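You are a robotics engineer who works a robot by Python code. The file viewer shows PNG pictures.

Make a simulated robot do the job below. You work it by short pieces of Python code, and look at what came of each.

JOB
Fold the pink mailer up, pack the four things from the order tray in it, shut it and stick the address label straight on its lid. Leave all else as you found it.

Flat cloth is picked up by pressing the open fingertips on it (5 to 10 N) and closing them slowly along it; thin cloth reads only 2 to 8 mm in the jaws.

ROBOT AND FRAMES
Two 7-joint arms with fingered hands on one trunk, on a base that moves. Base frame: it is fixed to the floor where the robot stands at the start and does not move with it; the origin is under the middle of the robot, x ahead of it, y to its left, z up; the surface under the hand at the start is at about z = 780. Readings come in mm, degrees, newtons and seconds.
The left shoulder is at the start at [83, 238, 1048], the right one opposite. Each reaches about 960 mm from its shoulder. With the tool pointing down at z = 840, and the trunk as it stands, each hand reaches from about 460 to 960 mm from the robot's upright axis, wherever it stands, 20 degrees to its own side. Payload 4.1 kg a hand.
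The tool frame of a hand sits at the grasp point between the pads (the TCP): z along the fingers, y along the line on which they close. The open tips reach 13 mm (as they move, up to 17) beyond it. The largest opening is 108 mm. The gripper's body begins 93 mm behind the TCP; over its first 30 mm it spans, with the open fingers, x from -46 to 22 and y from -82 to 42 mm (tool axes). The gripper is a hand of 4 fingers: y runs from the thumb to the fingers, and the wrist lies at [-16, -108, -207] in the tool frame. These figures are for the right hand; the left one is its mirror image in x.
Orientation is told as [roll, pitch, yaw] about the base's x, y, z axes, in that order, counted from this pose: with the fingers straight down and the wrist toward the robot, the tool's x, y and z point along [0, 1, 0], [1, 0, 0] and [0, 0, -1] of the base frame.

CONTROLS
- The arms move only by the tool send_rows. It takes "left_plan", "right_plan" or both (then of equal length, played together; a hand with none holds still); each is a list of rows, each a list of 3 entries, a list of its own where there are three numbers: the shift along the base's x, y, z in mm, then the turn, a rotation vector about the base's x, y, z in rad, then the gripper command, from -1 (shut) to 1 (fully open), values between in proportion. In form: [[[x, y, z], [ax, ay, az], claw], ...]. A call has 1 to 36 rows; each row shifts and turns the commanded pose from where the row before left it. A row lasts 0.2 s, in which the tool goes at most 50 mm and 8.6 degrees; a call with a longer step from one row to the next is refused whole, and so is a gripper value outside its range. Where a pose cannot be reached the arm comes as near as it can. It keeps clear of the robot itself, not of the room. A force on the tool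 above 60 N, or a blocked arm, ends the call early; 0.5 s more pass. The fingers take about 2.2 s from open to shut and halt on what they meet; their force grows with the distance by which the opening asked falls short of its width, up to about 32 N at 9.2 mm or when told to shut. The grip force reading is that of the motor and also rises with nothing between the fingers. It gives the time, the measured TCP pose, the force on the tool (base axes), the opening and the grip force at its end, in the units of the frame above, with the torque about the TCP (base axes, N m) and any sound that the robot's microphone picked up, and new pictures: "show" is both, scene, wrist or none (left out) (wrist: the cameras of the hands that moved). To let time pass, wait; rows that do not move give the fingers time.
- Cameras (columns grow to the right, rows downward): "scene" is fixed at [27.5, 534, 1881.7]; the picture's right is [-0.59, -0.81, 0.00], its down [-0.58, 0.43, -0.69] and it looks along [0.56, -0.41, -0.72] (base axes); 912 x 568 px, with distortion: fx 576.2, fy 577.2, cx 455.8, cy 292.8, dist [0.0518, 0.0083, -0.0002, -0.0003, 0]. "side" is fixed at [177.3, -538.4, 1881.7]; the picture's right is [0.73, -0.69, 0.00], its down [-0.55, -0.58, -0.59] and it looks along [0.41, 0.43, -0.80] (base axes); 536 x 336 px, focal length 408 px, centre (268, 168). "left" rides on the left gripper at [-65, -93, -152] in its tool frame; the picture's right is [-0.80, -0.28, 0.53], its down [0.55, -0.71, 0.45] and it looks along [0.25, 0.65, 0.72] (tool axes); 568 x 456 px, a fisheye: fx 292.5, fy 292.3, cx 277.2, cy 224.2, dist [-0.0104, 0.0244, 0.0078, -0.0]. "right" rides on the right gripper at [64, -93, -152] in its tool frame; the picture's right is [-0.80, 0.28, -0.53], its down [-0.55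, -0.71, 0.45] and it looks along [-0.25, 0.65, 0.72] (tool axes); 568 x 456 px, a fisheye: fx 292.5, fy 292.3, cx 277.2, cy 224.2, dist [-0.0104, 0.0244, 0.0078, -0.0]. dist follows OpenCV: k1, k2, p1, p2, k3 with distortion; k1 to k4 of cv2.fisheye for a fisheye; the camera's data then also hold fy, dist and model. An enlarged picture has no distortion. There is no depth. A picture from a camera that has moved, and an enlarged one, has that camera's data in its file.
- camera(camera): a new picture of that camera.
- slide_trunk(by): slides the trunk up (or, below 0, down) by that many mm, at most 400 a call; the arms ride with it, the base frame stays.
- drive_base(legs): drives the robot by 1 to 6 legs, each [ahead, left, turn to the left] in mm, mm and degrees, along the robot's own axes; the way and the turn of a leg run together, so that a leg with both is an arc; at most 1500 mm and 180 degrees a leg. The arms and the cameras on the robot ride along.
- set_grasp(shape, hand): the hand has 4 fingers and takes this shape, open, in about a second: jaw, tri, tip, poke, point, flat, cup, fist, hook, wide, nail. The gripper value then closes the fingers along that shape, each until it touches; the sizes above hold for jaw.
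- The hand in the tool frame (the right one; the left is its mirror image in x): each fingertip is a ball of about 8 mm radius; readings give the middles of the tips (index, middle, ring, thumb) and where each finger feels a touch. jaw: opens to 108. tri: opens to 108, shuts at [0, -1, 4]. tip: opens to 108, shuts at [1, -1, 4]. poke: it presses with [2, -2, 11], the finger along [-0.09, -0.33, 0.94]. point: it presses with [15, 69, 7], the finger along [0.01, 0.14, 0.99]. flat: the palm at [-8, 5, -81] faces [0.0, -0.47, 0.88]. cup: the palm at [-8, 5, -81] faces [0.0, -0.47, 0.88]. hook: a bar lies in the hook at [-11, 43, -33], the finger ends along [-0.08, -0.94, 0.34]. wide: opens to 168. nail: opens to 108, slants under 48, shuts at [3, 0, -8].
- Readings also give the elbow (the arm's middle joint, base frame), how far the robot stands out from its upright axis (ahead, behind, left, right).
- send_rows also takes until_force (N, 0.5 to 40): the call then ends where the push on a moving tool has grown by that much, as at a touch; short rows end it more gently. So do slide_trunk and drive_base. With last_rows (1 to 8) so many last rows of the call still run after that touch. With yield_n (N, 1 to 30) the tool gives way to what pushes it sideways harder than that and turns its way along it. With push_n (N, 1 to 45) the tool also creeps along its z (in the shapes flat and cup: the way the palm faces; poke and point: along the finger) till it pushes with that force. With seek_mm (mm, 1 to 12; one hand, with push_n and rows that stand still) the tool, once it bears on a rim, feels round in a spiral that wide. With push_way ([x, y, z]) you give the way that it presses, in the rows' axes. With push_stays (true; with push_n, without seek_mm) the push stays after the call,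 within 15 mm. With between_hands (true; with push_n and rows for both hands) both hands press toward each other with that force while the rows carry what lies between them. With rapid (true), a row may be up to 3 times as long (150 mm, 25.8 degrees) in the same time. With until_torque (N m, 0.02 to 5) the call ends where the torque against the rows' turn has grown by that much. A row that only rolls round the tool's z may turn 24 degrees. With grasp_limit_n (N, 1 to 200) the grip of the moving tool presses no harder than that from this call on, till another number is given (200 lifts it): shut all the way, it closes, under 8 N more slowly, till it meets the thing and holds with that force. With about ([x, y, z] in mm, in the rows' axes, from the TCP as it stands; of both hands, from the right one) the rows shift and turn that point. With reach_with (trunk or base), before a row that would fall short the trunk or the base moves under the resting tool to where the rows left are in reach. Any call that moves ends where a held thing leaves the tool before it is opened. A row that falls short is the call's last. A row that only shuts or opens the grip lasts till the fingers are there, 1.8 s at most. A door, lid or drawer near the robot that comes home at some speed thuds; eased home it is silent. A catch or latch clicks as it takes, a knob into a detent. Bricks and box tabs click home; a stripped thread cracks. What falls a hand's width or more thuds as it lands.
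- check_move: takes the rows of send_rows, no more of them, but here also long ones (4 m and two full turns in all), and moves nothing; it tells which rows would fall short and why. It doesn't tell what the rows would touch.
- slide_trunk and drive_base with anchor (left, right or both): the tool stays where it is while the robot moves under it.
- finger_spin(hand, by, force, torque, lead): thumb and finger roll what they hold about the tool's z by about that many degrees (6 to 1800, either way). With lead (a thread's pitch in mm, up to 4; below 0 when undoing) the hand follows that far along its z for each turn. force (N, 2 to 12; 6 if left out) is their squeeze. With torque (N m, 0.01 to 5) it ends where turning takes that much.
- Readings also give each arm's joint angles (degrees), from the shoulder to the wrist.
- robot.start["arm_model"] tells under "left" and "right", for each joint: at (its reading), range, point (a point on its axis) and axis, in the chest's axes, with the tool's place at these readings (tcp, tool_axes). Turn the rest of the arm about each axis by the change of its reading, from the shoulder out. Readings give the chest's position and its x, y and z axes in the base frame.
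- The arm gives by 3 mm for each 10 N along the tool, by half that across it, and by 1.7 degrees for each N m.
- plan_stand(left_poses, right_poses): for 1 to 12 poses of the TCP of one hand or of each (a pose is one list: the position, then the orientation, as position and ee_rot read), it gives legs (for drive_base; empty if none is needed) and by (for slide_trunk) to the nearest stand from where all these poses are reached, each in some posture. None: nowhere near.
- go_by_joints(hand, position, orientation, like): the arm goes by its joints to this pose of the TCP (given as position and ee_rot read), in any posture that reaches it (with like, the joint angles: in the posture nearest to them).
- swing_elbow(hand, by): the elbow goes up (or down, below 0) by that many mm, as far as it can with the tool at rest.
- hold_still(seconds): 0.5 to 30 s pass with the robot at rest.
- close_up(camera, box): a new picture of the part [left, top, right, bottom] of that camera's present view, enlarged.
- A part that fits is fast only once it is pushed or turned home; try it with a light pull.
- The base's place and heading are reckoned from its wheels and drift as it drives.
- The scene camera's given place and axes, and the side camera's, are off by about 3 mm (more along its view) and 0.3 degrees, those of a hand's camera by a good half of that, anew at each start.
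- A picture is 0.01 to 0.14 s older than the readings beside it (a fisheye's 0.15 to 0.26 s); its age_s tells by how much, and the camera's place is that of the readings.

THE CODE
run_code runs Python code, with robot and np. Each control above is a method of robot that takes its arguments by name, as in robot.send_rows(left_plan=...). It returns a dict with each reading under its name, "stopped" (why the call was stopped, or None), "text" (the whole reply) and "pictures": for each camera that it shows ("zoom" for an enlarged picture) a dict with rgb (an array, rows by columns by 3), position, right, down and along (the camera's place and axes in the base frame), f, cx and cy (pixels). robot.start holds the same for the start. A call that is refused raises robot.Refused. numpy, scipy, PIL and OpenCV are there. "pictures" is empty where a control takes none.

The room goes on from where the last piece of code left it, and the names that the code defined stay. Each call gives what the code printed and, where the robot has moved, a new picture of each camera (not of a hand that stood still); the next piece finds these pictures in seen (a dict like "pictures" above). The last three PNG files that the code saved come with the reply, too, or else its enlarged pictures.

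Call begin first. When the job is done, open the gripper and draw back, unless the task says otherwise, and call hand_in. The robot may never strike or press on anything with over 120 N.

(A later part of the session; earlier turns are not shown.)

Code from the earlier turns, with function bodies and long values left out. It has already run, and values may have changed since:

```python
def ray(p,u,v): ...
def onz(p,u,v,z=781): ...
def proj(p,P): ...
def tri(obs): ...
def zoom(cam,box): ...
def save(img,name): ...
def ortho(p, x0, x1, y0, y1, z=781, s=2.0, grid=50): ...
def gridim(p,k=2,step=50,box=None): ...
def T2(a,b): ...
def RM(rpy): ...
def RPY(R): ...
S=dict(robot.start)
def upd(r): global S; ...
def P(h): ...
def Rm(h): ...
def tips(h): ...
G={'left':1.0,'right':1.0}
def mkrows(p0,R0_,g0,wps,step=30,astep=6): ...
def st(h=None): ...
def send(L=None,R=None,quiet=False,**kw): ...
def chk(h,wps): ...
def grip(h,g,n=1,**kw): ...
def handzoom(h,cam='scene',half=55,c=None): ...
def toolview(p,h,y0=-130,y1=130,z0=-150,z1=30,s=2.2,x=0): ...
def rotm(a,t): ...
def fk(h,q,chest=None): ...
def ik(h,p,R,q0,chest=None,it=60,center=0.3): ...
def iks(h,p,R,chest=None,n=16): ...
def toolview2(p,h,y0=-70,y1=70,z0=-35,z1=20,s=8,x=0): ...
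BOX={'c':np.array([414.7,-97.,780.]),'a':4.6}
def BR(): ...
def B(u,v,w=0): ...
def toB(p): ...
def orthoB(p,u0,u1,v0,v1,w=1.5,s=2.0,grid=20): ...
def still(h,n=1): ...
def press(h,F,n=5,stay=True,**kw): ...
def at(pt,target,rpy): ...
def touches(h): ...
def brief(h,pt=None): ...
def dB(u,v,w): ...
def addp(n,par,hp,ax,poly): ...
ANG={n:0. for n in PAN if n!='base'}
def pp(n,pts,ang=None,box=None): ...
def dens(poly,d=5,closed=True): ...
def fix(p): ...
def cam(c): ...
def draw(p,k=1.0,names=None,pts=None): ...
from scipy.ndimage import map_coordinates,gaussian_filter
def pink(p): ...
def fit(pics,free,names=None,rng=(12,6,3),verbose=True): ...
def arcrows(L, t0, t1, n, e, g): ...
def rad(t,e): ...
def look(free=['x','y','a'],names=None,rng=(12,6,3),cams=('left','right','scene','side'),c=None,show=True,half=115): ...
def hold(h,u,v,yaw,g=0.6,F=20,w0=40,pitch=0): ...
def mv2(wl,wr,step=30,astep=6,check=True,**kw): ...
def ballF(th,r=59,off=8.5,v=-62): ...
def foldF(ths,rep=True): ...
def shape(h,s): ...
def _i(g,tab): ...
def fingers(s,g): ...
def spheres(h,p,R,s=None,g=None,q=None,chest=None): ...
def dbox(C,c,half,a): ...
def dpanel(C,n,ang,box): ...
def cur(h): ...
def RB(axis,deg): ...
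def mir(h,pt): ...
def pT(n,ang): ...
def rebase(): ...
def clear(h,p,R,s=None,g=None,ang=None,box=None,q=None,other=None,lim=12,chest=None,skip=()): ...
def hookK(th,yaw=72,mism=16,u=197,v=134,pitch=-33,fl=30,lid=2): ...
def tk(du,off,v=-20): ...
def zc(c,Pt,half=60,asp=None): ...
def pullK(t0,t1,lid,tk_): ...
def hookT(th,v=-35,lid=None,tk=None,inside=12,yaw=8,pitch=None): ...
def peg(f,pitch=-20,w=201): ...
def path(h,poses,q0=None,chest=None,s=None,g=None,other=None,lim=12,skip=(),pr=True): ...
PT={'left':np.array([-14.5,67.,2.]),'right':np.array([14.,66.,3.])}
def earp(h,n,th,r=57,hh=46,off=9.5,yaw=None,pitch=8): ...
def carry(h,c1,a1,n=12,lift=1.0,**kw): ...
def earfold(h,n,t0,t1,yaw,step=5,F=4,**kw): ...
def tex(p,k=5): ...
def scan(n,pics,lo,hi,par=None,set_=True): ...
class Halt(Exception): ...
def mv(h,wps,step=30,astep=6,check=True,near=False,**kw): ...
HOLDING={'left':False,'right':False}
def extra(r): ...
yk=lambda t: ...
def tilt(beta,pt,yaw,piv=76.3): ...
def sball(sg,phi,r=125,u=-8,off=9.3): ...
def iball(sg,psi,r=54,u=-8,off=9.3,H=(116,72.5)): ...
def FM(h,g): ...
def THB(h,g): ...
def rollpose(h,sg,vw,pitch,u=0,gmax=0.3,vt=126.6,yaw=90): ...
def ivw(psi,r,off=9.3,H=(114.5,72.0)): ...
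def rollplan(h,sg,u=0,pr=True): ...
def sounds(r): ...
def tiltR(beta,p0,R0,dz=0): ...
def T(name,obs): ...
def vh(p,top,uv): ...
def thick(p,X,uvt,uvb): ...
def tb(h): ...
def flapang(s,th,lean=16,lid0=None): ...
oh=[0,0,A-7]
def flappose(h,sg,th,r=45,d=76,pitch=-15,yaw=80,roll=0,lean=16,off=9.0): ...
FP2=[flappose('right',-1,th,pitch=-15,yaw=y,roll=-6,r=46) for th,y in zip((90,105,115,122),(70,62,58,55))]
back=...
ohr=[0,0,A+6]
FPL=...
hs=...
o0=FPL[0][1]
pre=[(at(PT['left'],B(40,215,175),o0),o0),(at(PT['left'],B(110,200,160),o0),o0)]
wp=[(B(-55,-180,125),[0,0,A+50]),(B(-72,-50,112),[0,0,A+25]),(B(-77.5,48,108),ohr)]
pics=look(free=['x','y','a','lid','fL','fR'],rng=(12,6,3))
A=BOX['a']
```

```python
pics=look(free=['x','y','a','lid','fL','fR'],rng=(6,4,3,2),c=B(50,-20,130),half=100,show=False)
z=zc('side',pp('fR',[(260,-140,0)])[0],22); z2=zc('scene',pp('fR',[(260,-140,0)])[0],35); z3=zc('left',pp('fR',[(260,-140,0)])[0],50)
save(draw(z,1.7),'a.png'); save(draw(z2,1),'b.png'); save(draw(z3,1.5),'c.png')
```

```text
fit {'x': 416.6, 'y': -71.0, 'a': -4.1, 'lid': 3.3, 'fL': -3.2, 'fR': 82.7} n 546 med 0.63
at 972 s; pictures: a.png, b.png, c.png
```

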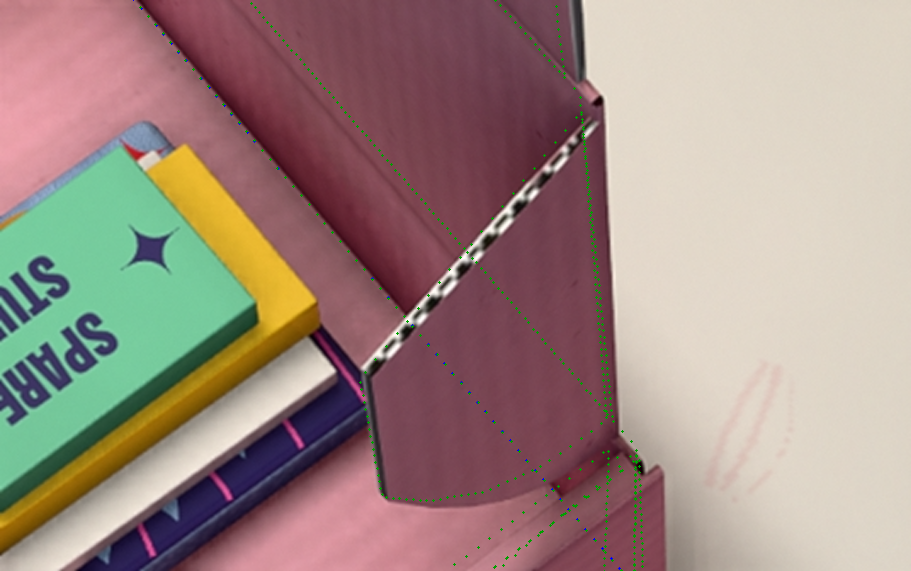

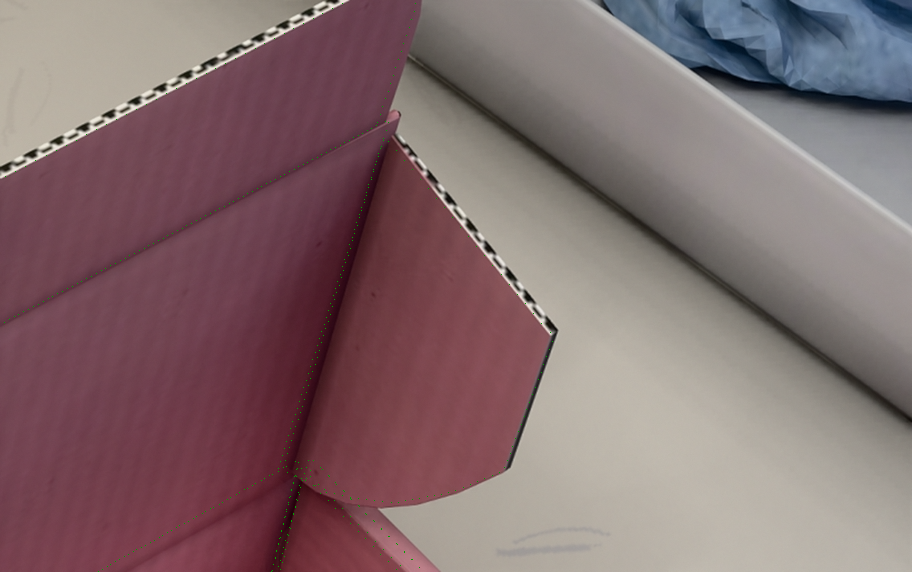

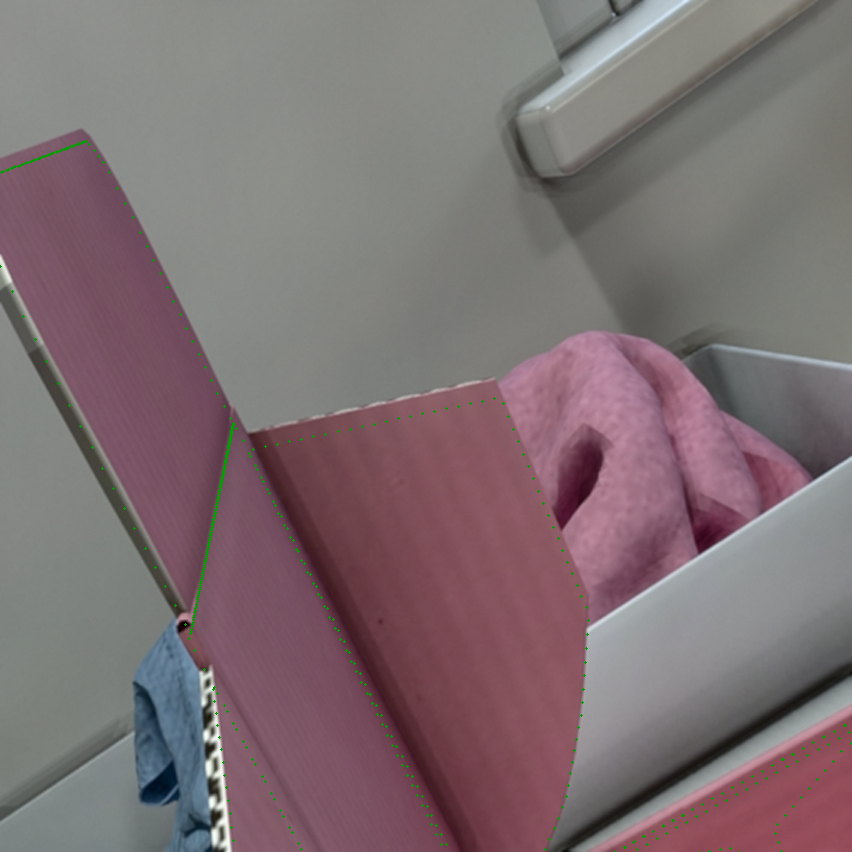

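```python
ANG.update(fL=-5,lid=3.0)
FPL=[flappose('left',1,th,pitch=-15,yaw=y,roll=-4,r=46) for th,y in zip((-22,-6,20,45,70,90,105,115,122,127),(85,85,85,80,75,70,62,58,55,52))]
mv('left',[FPL[0][:2]],step=8,until_force=3,quiet=True)
for p in FPL[1:]:
    r=mv('left',[p[:2]],step=4,astep=2,until_force=6,quiet=True); brief('left',PT['left'])
    if r['stopped']: break
ANG.update(fL=133,lid=0)
pics=look(free=['x','y','a','lid','fL','fR'],rng=(20,10,5,3),c=B(50,40,130),half=90)
```

```text
L B [ 90.9 151.4 145.7] F [0.1 0.9 0.8] touch None w 0.3
L B [ 55.6 153.4 142.3] F [ 1.5  0.7 -0.7] touch [[51.4, 146.0, 138.0], None, None, None] w 104.0
L B [ 36.1 146.7 141.2] F [ 2.4  0.5 -0.4] touch [[30.7, 138.1, 137.8], None, None, None] w 0.0
L B [ 28.4 130.9 141.2] F [ 1.3  3.  -1.2] touch [[23.9, 122.9, 136.3], None, None, None] w 103.6
L B [ 30.5 115.4 145.6] F [ 0.7  2.5 -1.1] touch [[26.1, 107.1, 141.1], None, None, None] w 0.0
L B [ 34.2 103.  149.5] F [-0.2  1.5 -0.3] touch [[32.4, 94.7, 144.6], None, None, None] w 104.0
L B [ 41.3  96.7 150.6] F [ 0.   3.6 -0.4] touch [[48.8, 90.9, 145.6], None, None, None] w 0.1
L B [ 44.3  88.6 150. ] F [-0.9  3.   0.5] touch [[51.7, 83.1, 146.8], None, None, None] w 103.6
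L B [ 47.3  86.1 152.6] F [-1.2  2.8 -0.4] touch [[52.0, 81.2, 147.1], None, None, None] w 103.6
fit {'x': 417.2, 'y': -74.8, 'a': -4.4, 'lid': -1.9, 'fL': 129.1, 'fR': 86.8} n 573 med 0.58
at 989 s; pictures: scene, left, side, a.png, b.png, c.png
```

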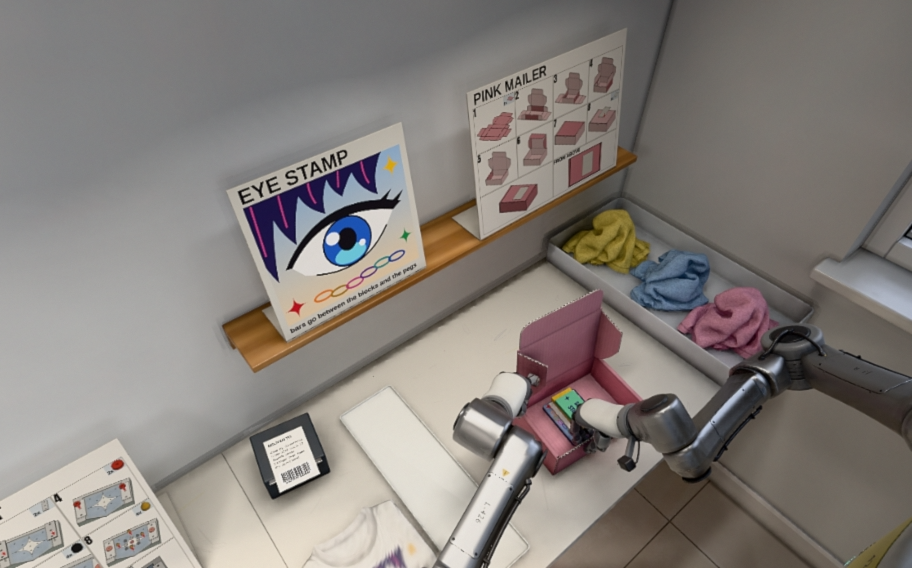

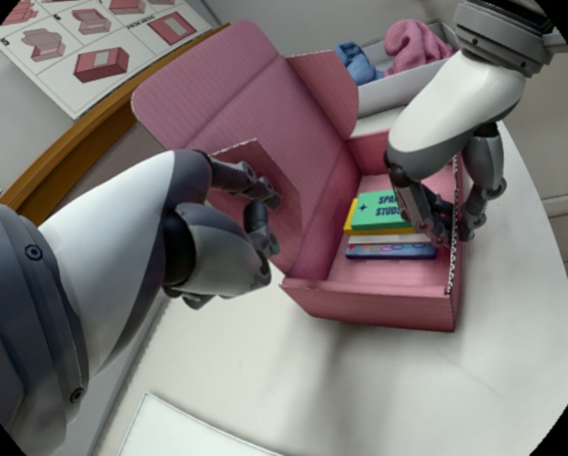

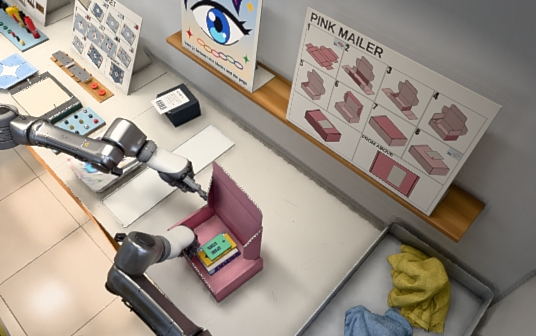

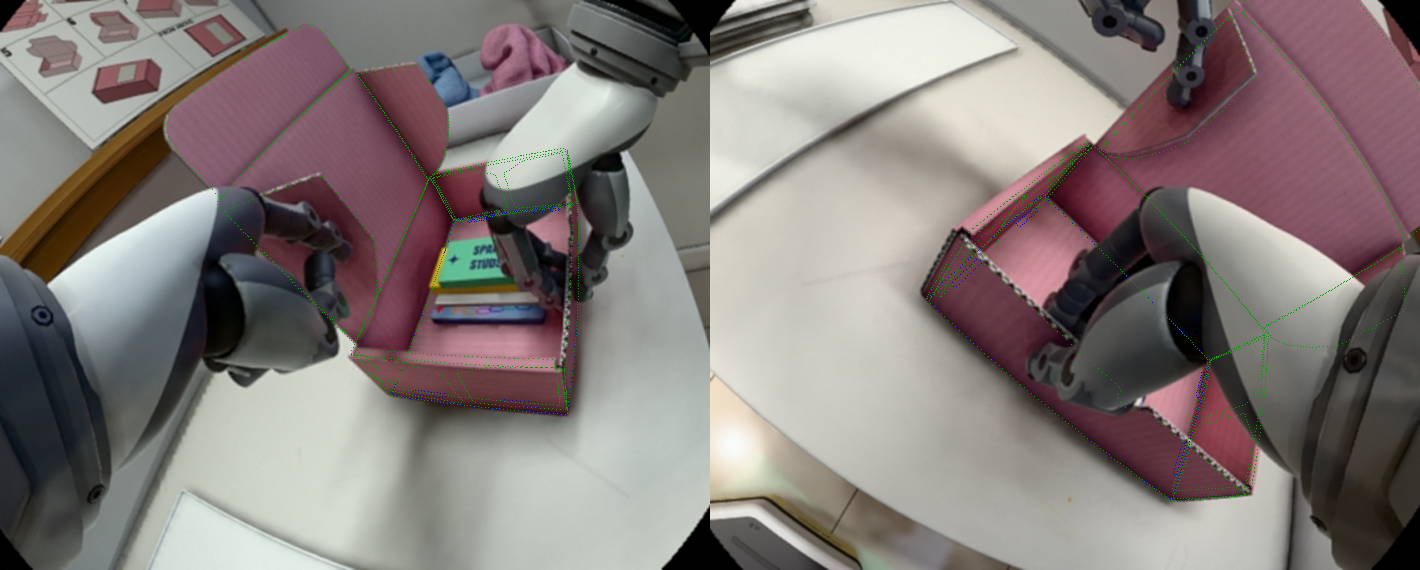

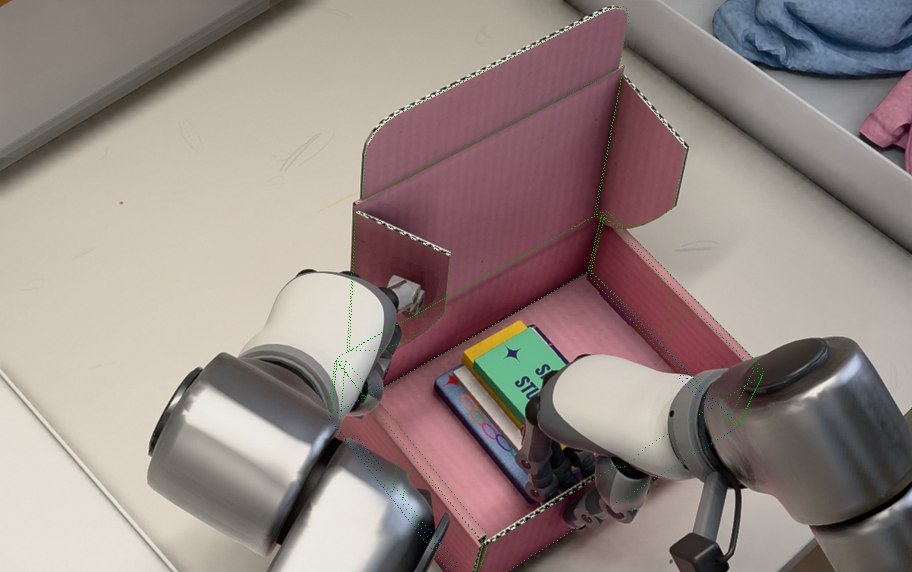

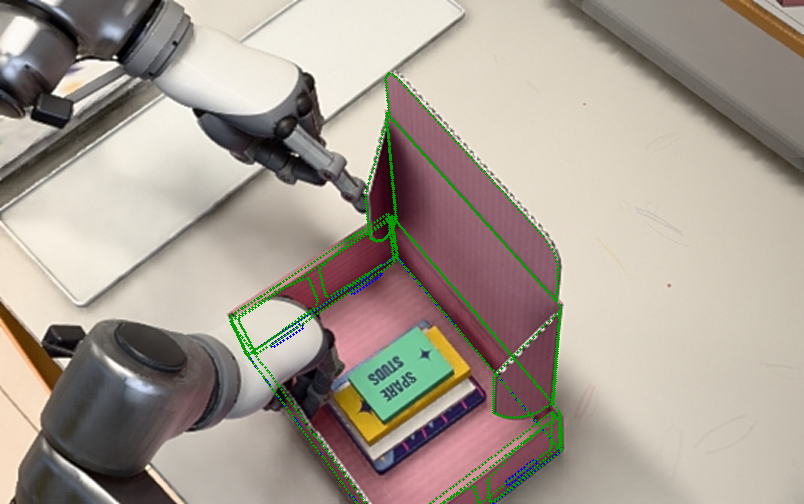

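```python
brief('left',PT['left'])
n=np.array(dB(np.cos(np.radians(131)),np.sin(np.radians(131)),0))
r=mv('left',[(P('left')-n*5.0,None)],step=2.5,until_force=4,quiet=True); brief('left',PT['left'])
def flapmeas(pics,names=('fL','fR'),span=10):
    out={}
    for nme in names:
        sg=1 if nme=='fL' else -1
        o=np.array([(288-21*t,sg*(106.5+60.5*t),0) for t in np.linspace(0.08,0.95,60)])
        res=[]
        for p in pics:
            T_=tex(p); best=(-1,)
            for th in np.arange(ANG[nme]-span,ANG[nme]+span,0.5):
                X=pp(nme,o,dict(ANG,**{nme:th})); uv=proj(p,X); d=uv[-1]-uv[0]; nn=np.array([-d[1],d[0]])/np.linalg.norm(d); sc=np.linalg.norm(d)/56
                for off in np.arange(-6,6,0.25):
                    w=uv+nn*off*sc; s=map_coordinates(T_,[w[:,1],w[:,0]],order=1,cval=0).mean()
                    if s>best[0]: best=(s,th,off)
            res.append((round(best[1],1),round(best[2],1),int(best[0])))
        print(nme,res); out[nme]=res
    return out
def fpics(): 
    return [zc('scene',B(50,0,190),62),zc('side',B(50,0,190),48)]
ANG.update(fL=134); fp=fpics(); fit(fp,['lid'],None,(6,3)); flapmeas(fp)
ANG.update(lid=3.0)
back=[flappose('left',1,th,pitch=-15,yaw=y,roll=-4,r=46,lean=l) for th,y,l in zip((120,110,100,90,80,62),(56,58,60,62,65,65),(14,10,4,0,0,0))]
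mv('left',[p[:2] for p in back],step=4,astep=2,quiet=True); brief('left',PT['left'])
ANG.update(fL=90,lid=2)
for k in range(3):
    fp=fpics(); fit(fp,['lid'],None,(6,3)); flapmeas(fp); robot.hold_still(seconds=6)
save(draw(fp[0],1),'a.png'); save(draw(fp[1],1.7),'b.png')
```

```text
L B [ 46.   90.1 152.6] F [-1.2  2.8 -0.4] touch [[50.7, 85.2, 147.1], None, None, None] w 103.6
L B [ 47.6  85.7 153.4] F [-0.7  2.8 -0.3] touch [[54.8, 80.8, 150.4], None, None, None] w 103.6
fit {'lid': -3.4} n 342 med 0.52
fL [(np.float64(137.0), np.float64(-0.2), 30), (np.float64(136.5), np.float64(0.5), 41)]
fR [(np.float64(85.3), np.float64(-0.5), 36), (np.float64(85.3), np.float64(0.5), 24)]
L B [ 41.  136.5 145.8] F [-0.   0.5  0.3] touch None w 103.6
fit {'lid': 1.9} n 379 med 0.52
fL [(np.float64(97.0), np.float64(-0.2), 36), (np.float64(96.0), np.float64(1.8), 39)]
fR [(np.float64(85.8), np.float64(-0.8), 37), (np.float64(85.8), np.float64(0.2), 24)]
fit {'lid': 2.1} n 382 med 0.52
fL [(np.float64(97.0), np.float64(0.2), 36), (np.float64(96.0), np.float64(2.5), 39)]
fR [(np.float64(85.3), np.float64(-0.2), 37), (np.float64(85.8), np.float64(0.8), 24)]
fit {'lid': 2.1} n 388 med 0.52
fL [(np.float64(97.0), np.float64(0.2), 35), (np.float64(96.0), np.float64(2.5), 39)]
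fR [(np.float64(85.3), np.float64(-0.2), 37), (np.float64(85.8), np.float64(0.8), 24)]
at 1013 s; pictures: scene, left, side, a.png, b.png
```

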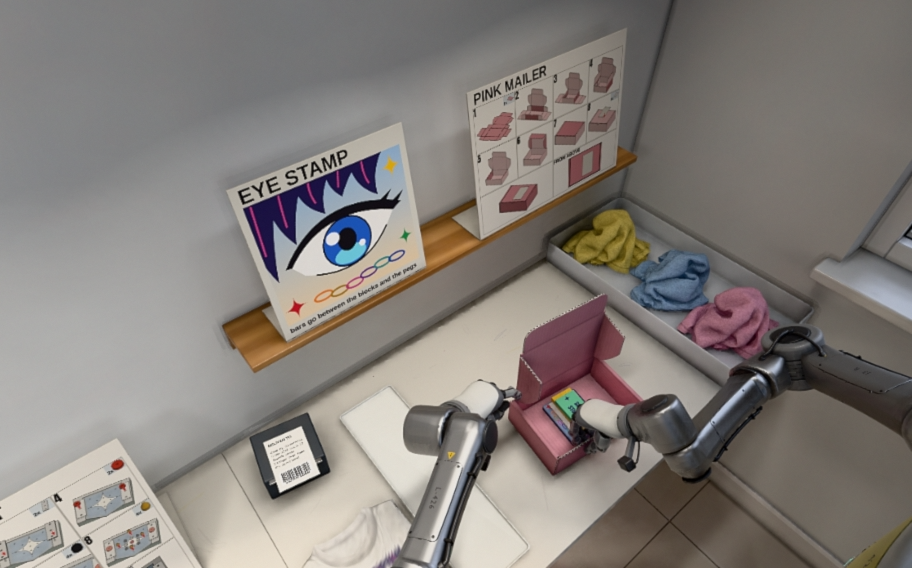

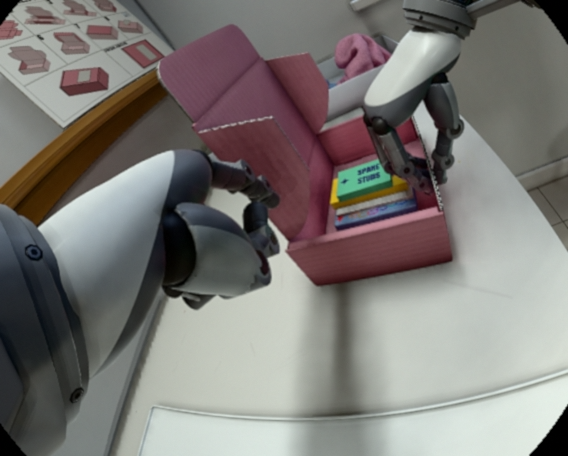

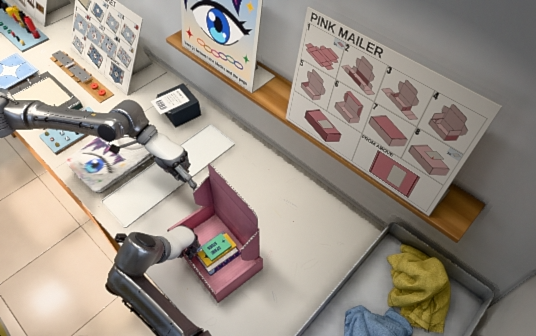

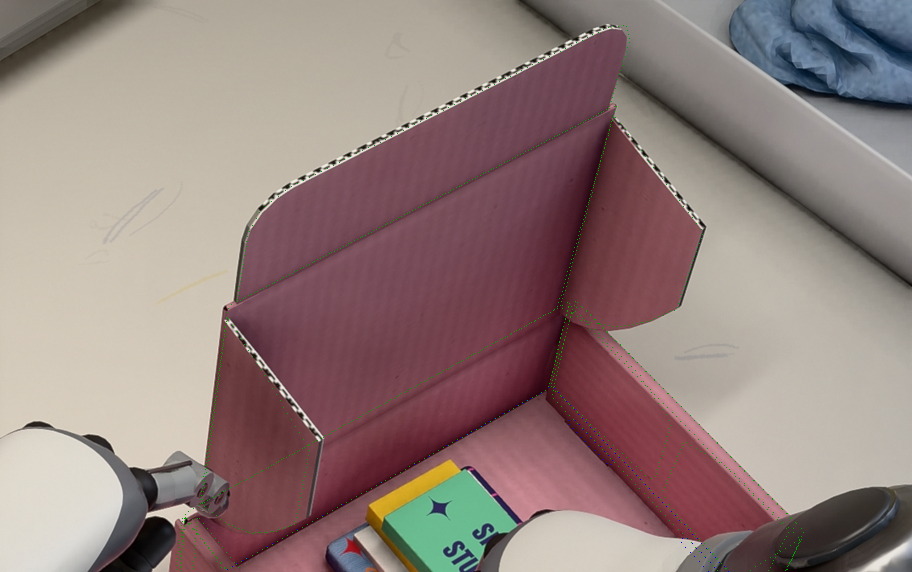

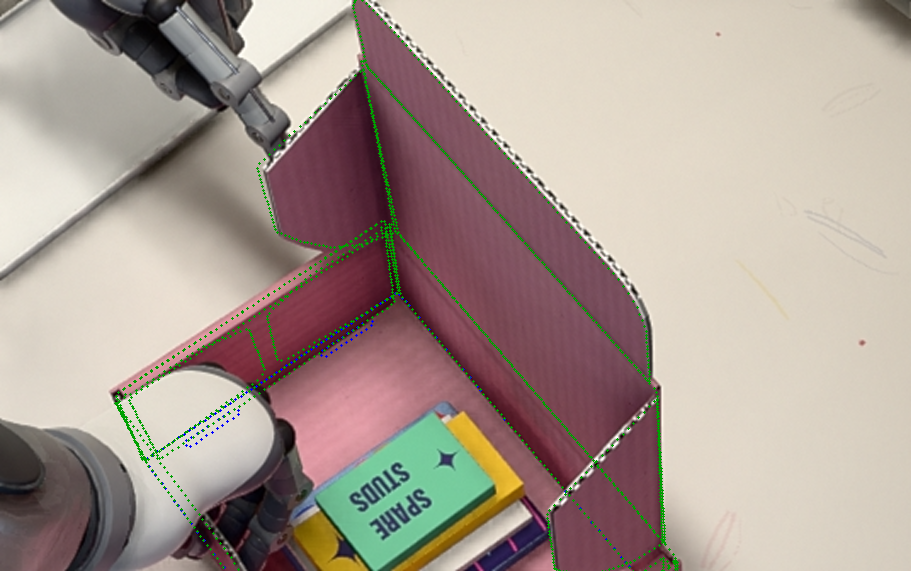

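```python
ANG.update(fL=96.5,fR=85.5); A=BOX['a']
def tuckpose(th,lean,lag=0,r=44,v=10,box=None):
    a=dict(ANG,tuck=th,lid=lean); p=pp('tuck',[(295+r,v,0)],a,box)[0]
    beta=th+lean-(90-ANG['K'])-lag
    return (p,RB([0,1,0],-beta)@RM([0,0,A-7]),{'tuck':th,'lid':lean})
TP=[tuckpose(*x) for x in [(0,2,0),(15,0,-8),(35,-3,-10),(60,-6,-5),(80,-10,0),(100,-12,5),(112,-14,10)]]
for p in TP: print(toB(p[0]),np.round(RPY(p[1])) if callable(RPY) else '')
os_=[45,0,A]
def strip_pose(h,sg,uc=-18,g=0.5,roll=45,w=72+8.3,vb=117.0):
    o=[-sg*roll,0,BOX['a']]; f=fingers('tip',g); m=(np.array(f['index'][-1],float)+np.array(f['thumb'][-1],float))/2
    if h=='left': m=m*[-1,1,1]
    return (at(m,B(uc,sg*vb,w),o),o)
sp=strip_pose('right',-1)
path('right',[sp],s='tip',g=0.5,lim=20)
hs=spheres('right',sp[0],RM(sp[1]),'tip',0.5,q=ik('right',sp[0],RM(sp[1]),np.array(S['right_joint angles'],float))[0])
path('left',[(TP[0][0]+[0,0,50],TP[0][1])]+TP,s='jaw',g=-1,lim=20,other=hs)
```

```text
[ 76.8  10.  263.9] [  0.  -0. -11.]
[ 72.2  10.  262.6] [  3. -21. -12.]
[ 67.9  10.  257.3] [  6. -40. -14.]
[ 63.1  10.  245.4] [ 11. -57. -17.]
[ 67.3  10.  233. ] [ 17. -67. -23.]
[ 69.4  10.  218.5] [ 39. -79. -44.]
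[ 74.6  10.  209.5] [ 63. -82. -67.]
0 OK  21 [ 18  61 -44 123  31 -33  88] thumbT/sR:-2 thumbT/tR:-2 indexT/tR:2 indexT/sR:2 thumbT/iR:2 indexT/iR:2 thumbT/eFR:3 indexT/eKR:7
0 OK  41 [ 98  34 -82 101  64 -74  83] indexT/tuck:19 midT/tuck:20
1 OK  42 [ 94  33 -84 102  58 -73  85] indexT/tuck:-2 thumbT/tuck:-1 midT/tuck:0 ringT/tuck:2
2 OK  32 [ 83  32 -82 111  25 -82  93] indexT/tuck:-2 thumbT/tuck:-1 midT/tuck:1 ringT/tuck:2
3 OK  29 [ 57  21 -67 110 -14 -85  74] indexT/tuck:-2 thumbT/tuck:-2 midT/tuck:1 ringT/tuck:2
4 OK  35 [ 39  13 -57 102 -46 -67  68] indexT/tuck:-2 thumbT/tuck:-1 midT/tuck:0 ringT/tuck:2
5 OK  35 [ 35  12 -56  94 -66 -58  81] indexT/tuck:-2 thumbT/tuck:-1 midT/tuck:0 ringT/tuck:2
6 OK  37 [ 36  14 -60  84 -86 -61 102] indexT/tuck:-3 thumbT/tuck:-1 midT/tuck:-0 fore/F:1 ringT/tuck:2
7 OK  37 [ 39  15 -64  78 -91 -65 110] fore/F:-20 indexT/tuck:-3 thumbT/tuck:-1 midT/tuck:-1 ringT/tuck:2 fore/eFL:4 fore/sL:6 fore/iL:8
at 1013 s; pictures: none, as the robot has not moved
```

```python
HOLDING['right']=False
grip('right',-0.6,n=3,grasp_limit_n=200,quiet=True)
mv('right',[(P('right')+[0,0,58],None)],step=10,quiet=True)
mv('left',[(P('left')+np.array(dB(-10,50,25)),None)],quiet=True)
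wp=[(B(-72,-50,112),[0,0,A+22]),(B(-60,-170,125),[25,0,A+10])]
path('right',wp,s='jaw',g=-0.6,lim=25,other=cur('left'))
mv('right',wp,quiet=True)
shape('right','tip'); grip('right',0.5,n=4,quiet=True); shape('left','jaw'); grip('left',-0.45,n=3,quiet=True)
print(S['right_fingertips'])
sp=strip_pose('right',-1)
mv('right',[(sp[0]+np.array(dB(0,-12,22)),sp[1])],quiet=True); robot.hold_still(seconds=0.5)
pics=look(free=['x','y','a','lid'],rng=(12,6,3)); A=BOX['a']
```

```text
0 OK  7 [ 54  56 -75 137  27 -77  79] 
1 OK  9 [ 33  81 -58 134  36 -39  83] 
[[-0.1, 47.7, 3.0], [-9.6, -4.3, -51.3], [-26.9, -8.2, -60.8], [-4.8, -47.6, 2.7]]
fit {'x': 416.6, 'y': -72.6, 'a': -4.2, 'lid': 2.1} n 764 med 0.78
at 1028 s; pictures: scene, right, left, side, a.png, b.png, c.png
```

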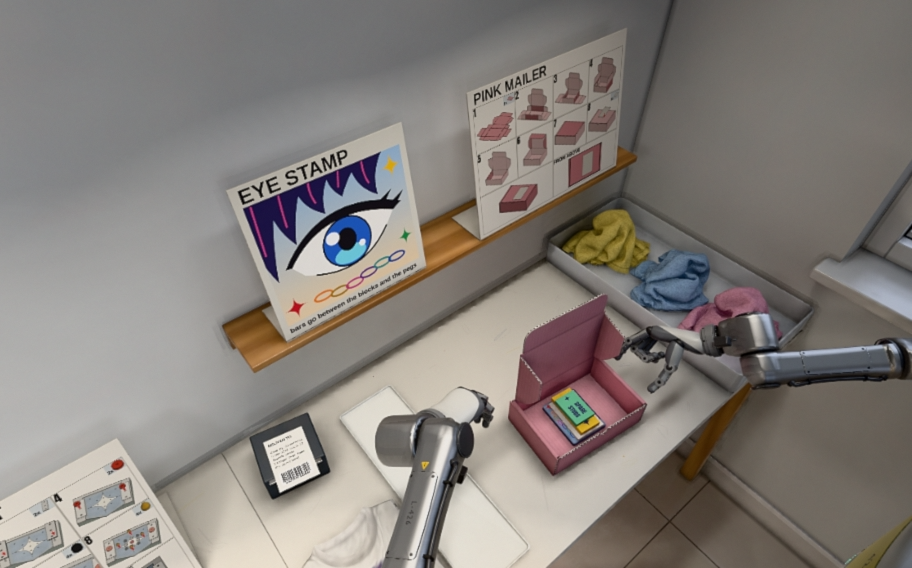

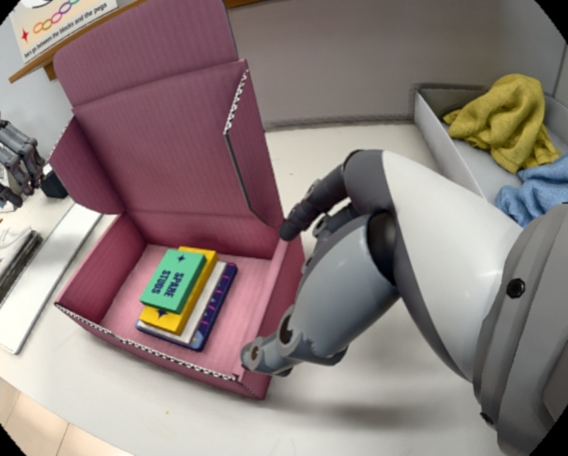

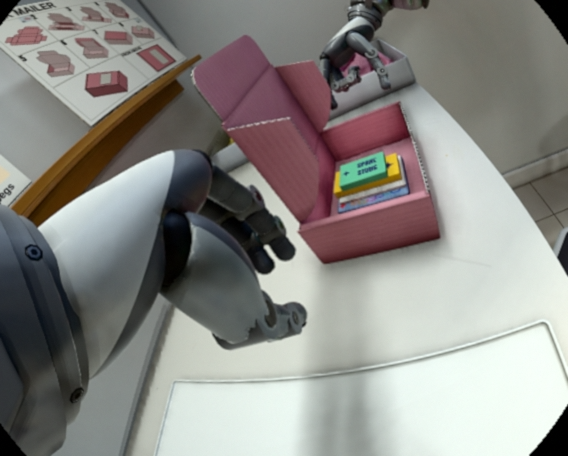

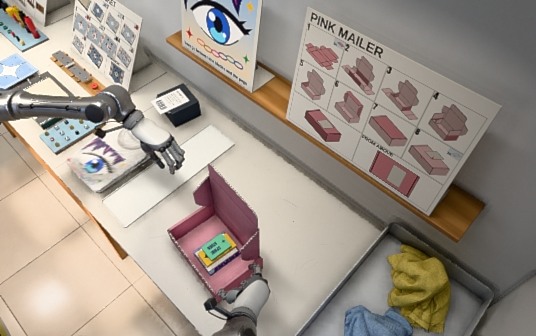

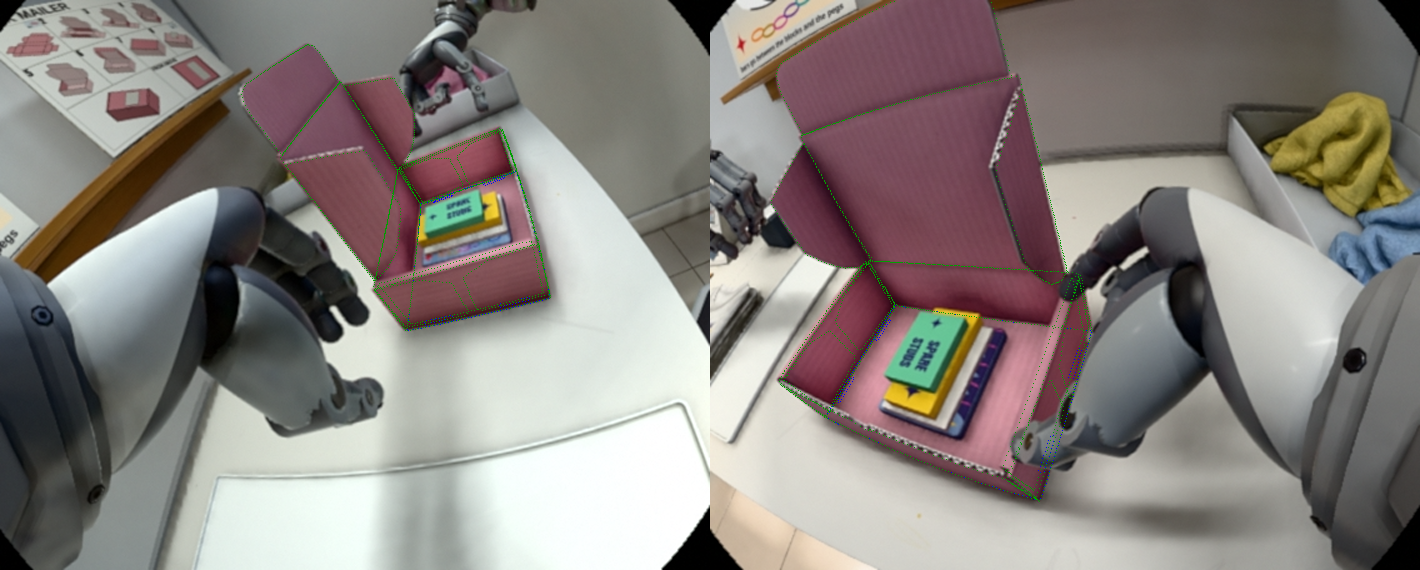

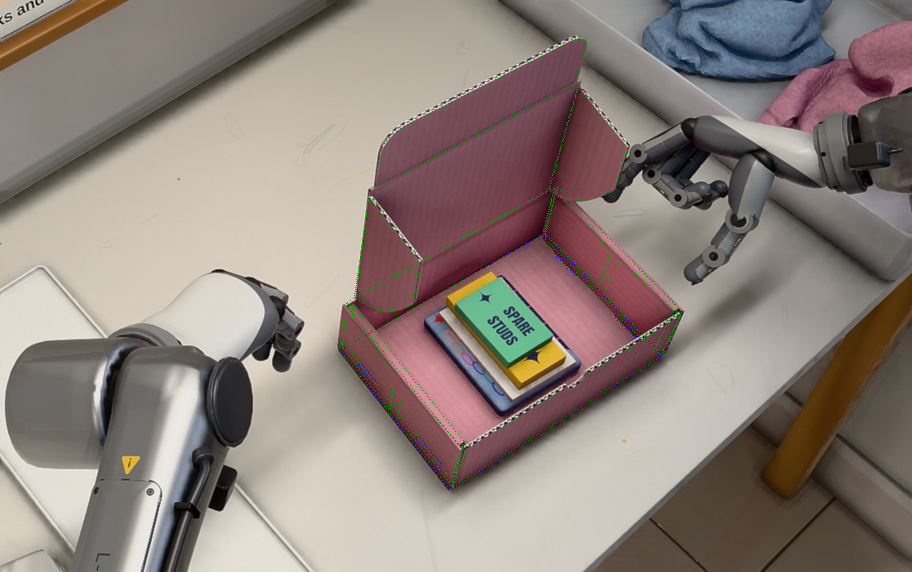

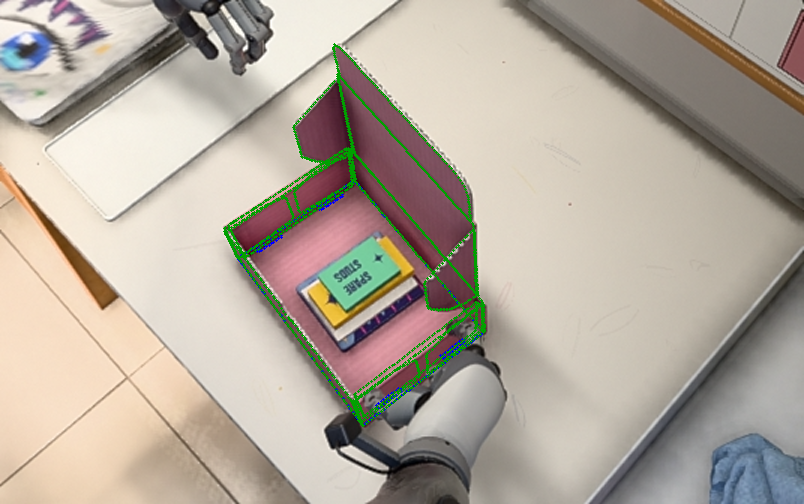

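```python
B0=dict(BOX); B0['c']=BOX['c'].copy()
fit([pics['right']],['x','y','a'],None,(6,3,2)); print(BOX); BR_=dict(BOX); BOX.update(B0)
def strip_pose2(h,sg,uc=-18,roll=45,w=80.3,vb=116.0,ti=None,tt=None):
    R=RM([-sg*roll,0,BOX['a']]); d=R@(ti-tt); d/=np.linalg.norm(d); ux=np.array(dB(1,0,0))
    ax=np.cross(d,ux); R=rotm(ax/np.linalg.norm(ax),np.arcsin(np.linalg.norm(ax)))@R
    return (B(uc,sg*vb,w)-R@((ti+tt)/2),R)
ft=np.array(S['right_fingertips']); TI,TT=np.array([0,47.7,3.0]),np.array([-4.8,-47.6,2.7])
BOX.update(BR_)
sp=strip_pose2('right',-1,ti=TI,tt=TT,w=90); sp2=strip_pose2('right',-1,ti=TI,tt=TT,w=74)
BOX.update(B0)
mv('right',[sp],step=8,quiet=True)
r=mv('right',[sp2],step=2,until_force=3,quiet=True); brief('right'); print([toB(t) for t in tips('right')[[0,3]]])
press('right',18,n=8,push_way=[0,0,-1],quiet=True); brief('right'); print([toB(t) for t in tips('right')[[0,3]]])
save(np.hstack([zc('right',B(30,-114,72),35)['rgb'],zc('right',B(-64,-114,72),50)['rgb']]),'a.png'); save(zc('scene',B(-18,-114,72),35)['rgb'],'b.png')
```

```text
fit {'x': 416.9, 'y': -71.3, 'a': -4.1} n 133 med 0.33
{'c': array([416.9, -71.3, 780. ]), 'a': np.float64(-4.076983907169222)}
   >> stopped in row 6 (right hand): the force on the tool changed by as much as was asked; the commanded pose now lies on the row's line, as far along as the tool got
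R B [ -18.1 -114.1   86.7] F [ 0.5 -0.6  0.7] touch [None, None, None, [-71.1, -112.6, 72.8]] w 80.7
[array([  29.5, -113.7,   82.9]), array([ -65.9, -114. ,   83. ])]
R B [ -17.6 -113.    85.6] F [ 0.5  0.5 17.7] touch [None, None, None, [-70.6, -112.5, 72.2]] w 79.8
[array([  30. , -112.5,   81.1]), array([ -67. , -112.7,   82.3])]
at 1032 s; pictures: scene, right, side, a.png, b.png
```

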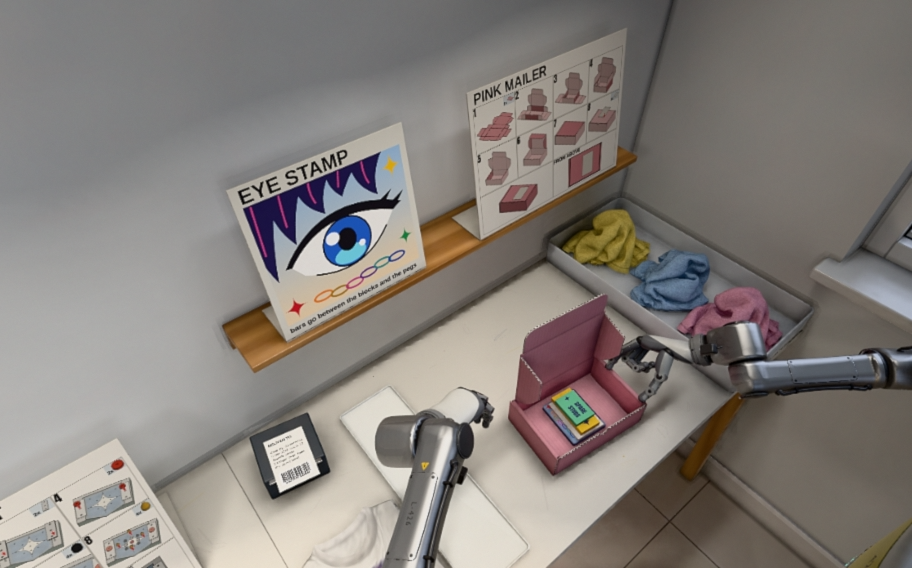

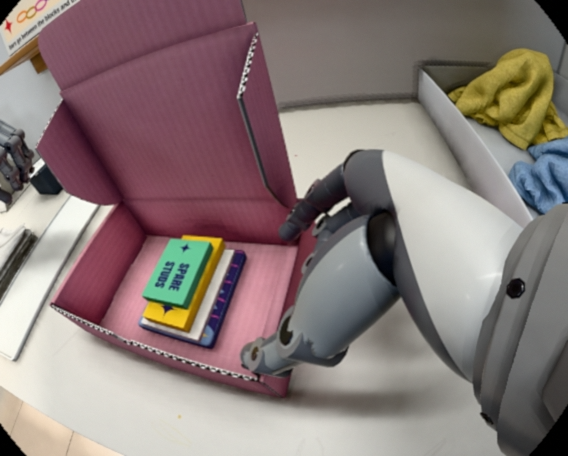

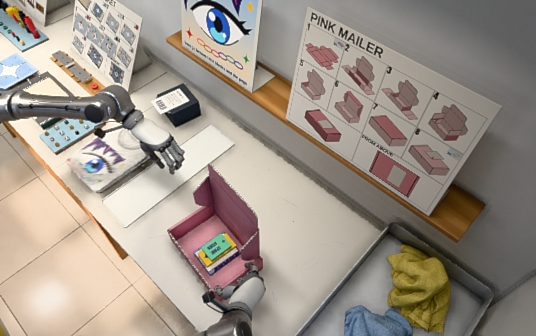

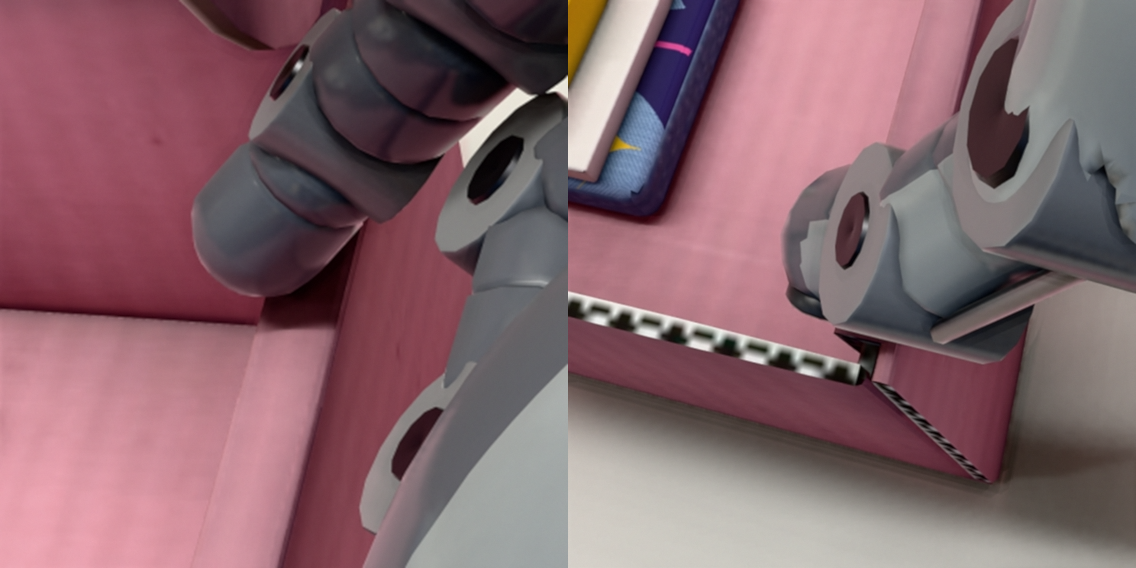

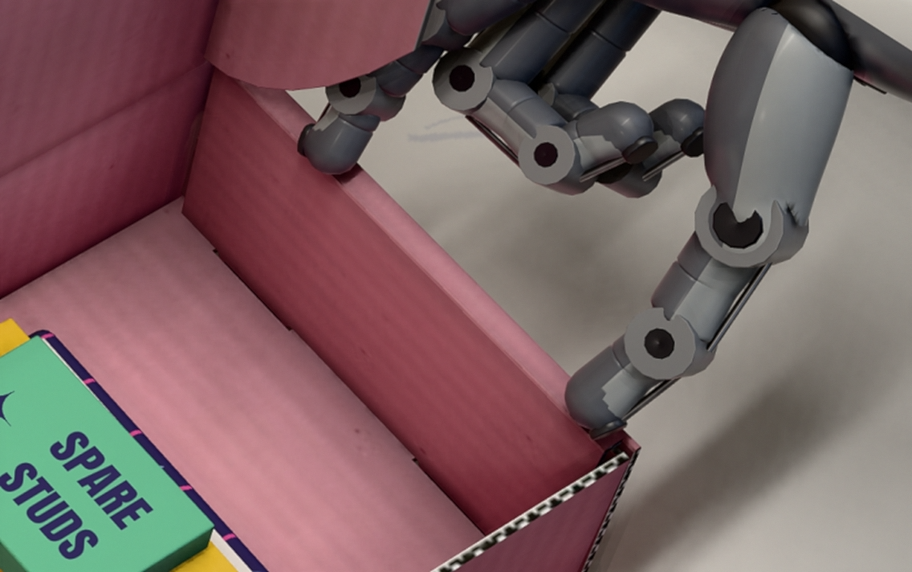

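```python
def two_pt(R0,ti,tt,pi_,pt_):
    d=R0@(ti-tt); d/=np.linalg.norm(d); e=(pi_-pt_)/np.linalg.norm(pi_-pt_)
    ax=np.cross(d,e); R=rotm(ax/np.linalg.norm(ax),np.arcsin(np.linalg.norm(ax)))@R0
    return ((pi_+pt_)/2-R@((ti+tt)/2),R)
mv('right',[(P('right')+[0,0,12],None)],step=4,quiet=True)
R0=RM([45,0,A])
def stripR(dz): return two_pt(R0,TI,TT,B(35,-118.3,80+dz),B(-60,-116.2,82.5+dz))
mv('right',[stripR(8)+(None,3)],quiet=True); print([toB(t) for t in tips('right')[[0,3]]])
r=mv('right',[stripR(-6)],step=2,until_force=3,quiet=True); brief('right'); print([toB(t) for t in tips('right')[[0,3]]])
press('right',18,n=8,push_way=[0,0,-1],quiet=True); brief('right'); print([toB(t) for t in tips('right')[[0,3]]])
save(np.hstack([zc('right',B(33,-114,72),35)['rgb'],zc('right',B(-60,-114,72),50)['rgb']]),'a.png'); save(zc('scene',B(-18,-114,72),35)['rgb'],'b.png')
```

```text
Traceback (most recent call last):
  File "code144", line 8, in <module>
    mv('right',[stripR(8)+(None,3)],quiet=True); print([toB(t) for t in tips('right')[[0,3]]])
    ~~^^^^^^^^^^^^^^^^^^^^^^^^^^^^^^^^^^^^^^^^^
  File "code70", line 15, in mv
    r=_mv0(h,wps,step,astep,check,**kw); s=r['stopped']
  File "code17", line 7, in mv
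    return send(**{h[0].upper():rows},**kw)
  File "code8", line 27, in send
    out=upd(robot.send_rows(**a,**kw))
            ~~~~~~~~~~~~~~~^^^^^^^^^^
Refused: row 1 steps farther than a row can; nothing moved
at 1034 s; pictures: scene, right, side
```

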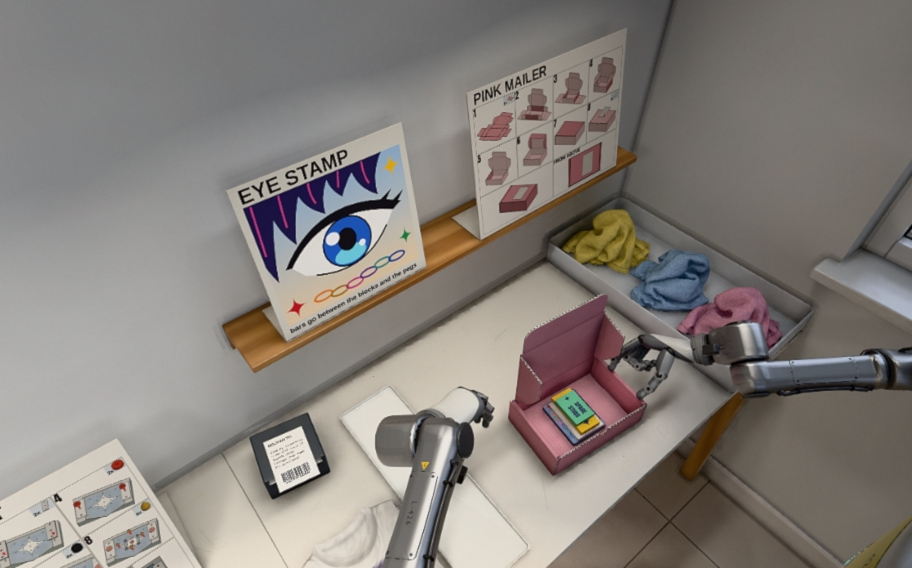

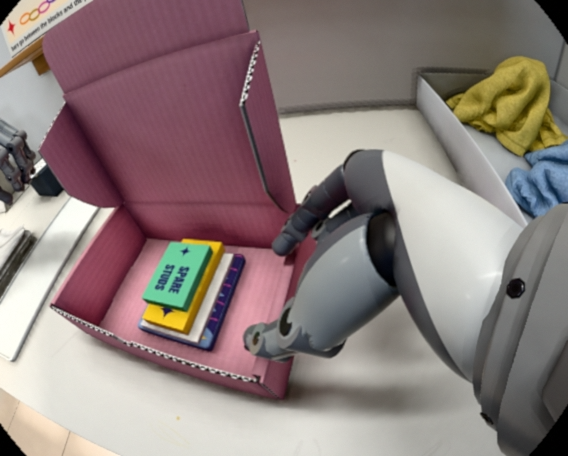

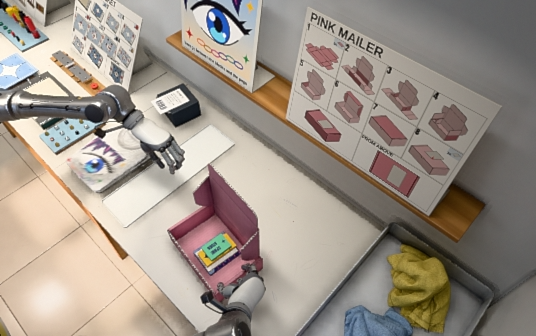

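```python
R0=np.array([[0,1,0],[1,0,0],[0,0,-1.]])
print(np.round(RM([0,0,0]),2), G, S['right_gripper_width'], S['right_fingertips'], S['right_ee_rot'])
r=upd(robot.hold_still(seconds=0.6)); brief('right'); print(S['right_fingertips'],[toB(t) for t in tips('right')[[0,3]]])
```

```text
[[ 0.  1.  0.]
 [ 1.  0.  0.]
 [ 0.  0. -1.]] {'left': -0.45, 'right': 0.5} 72.8 [[1.0, 38.9, 5.3], [-9.5, -4.1, -52.8], [-27.6, -7.0, -62.3], [-5.1, -42.0, 4.0]] [45.0, 1.7, -6.3]
R B [ -16.9 -113.7   89.6] F [ 0.2 -0.3 -0.2] touch None w 78.9
[[0.1, 48.1, 2.7], [-9.9, -4.1, -51.2], [-27.1, -8.7, -60.0], [-4.5, -47.6, 3.1]] [array([  31.2, -113.4,   86.3]), array([ -64.6, -113. ,   85.6])]
at 1034 s; pictures: scene, side
```

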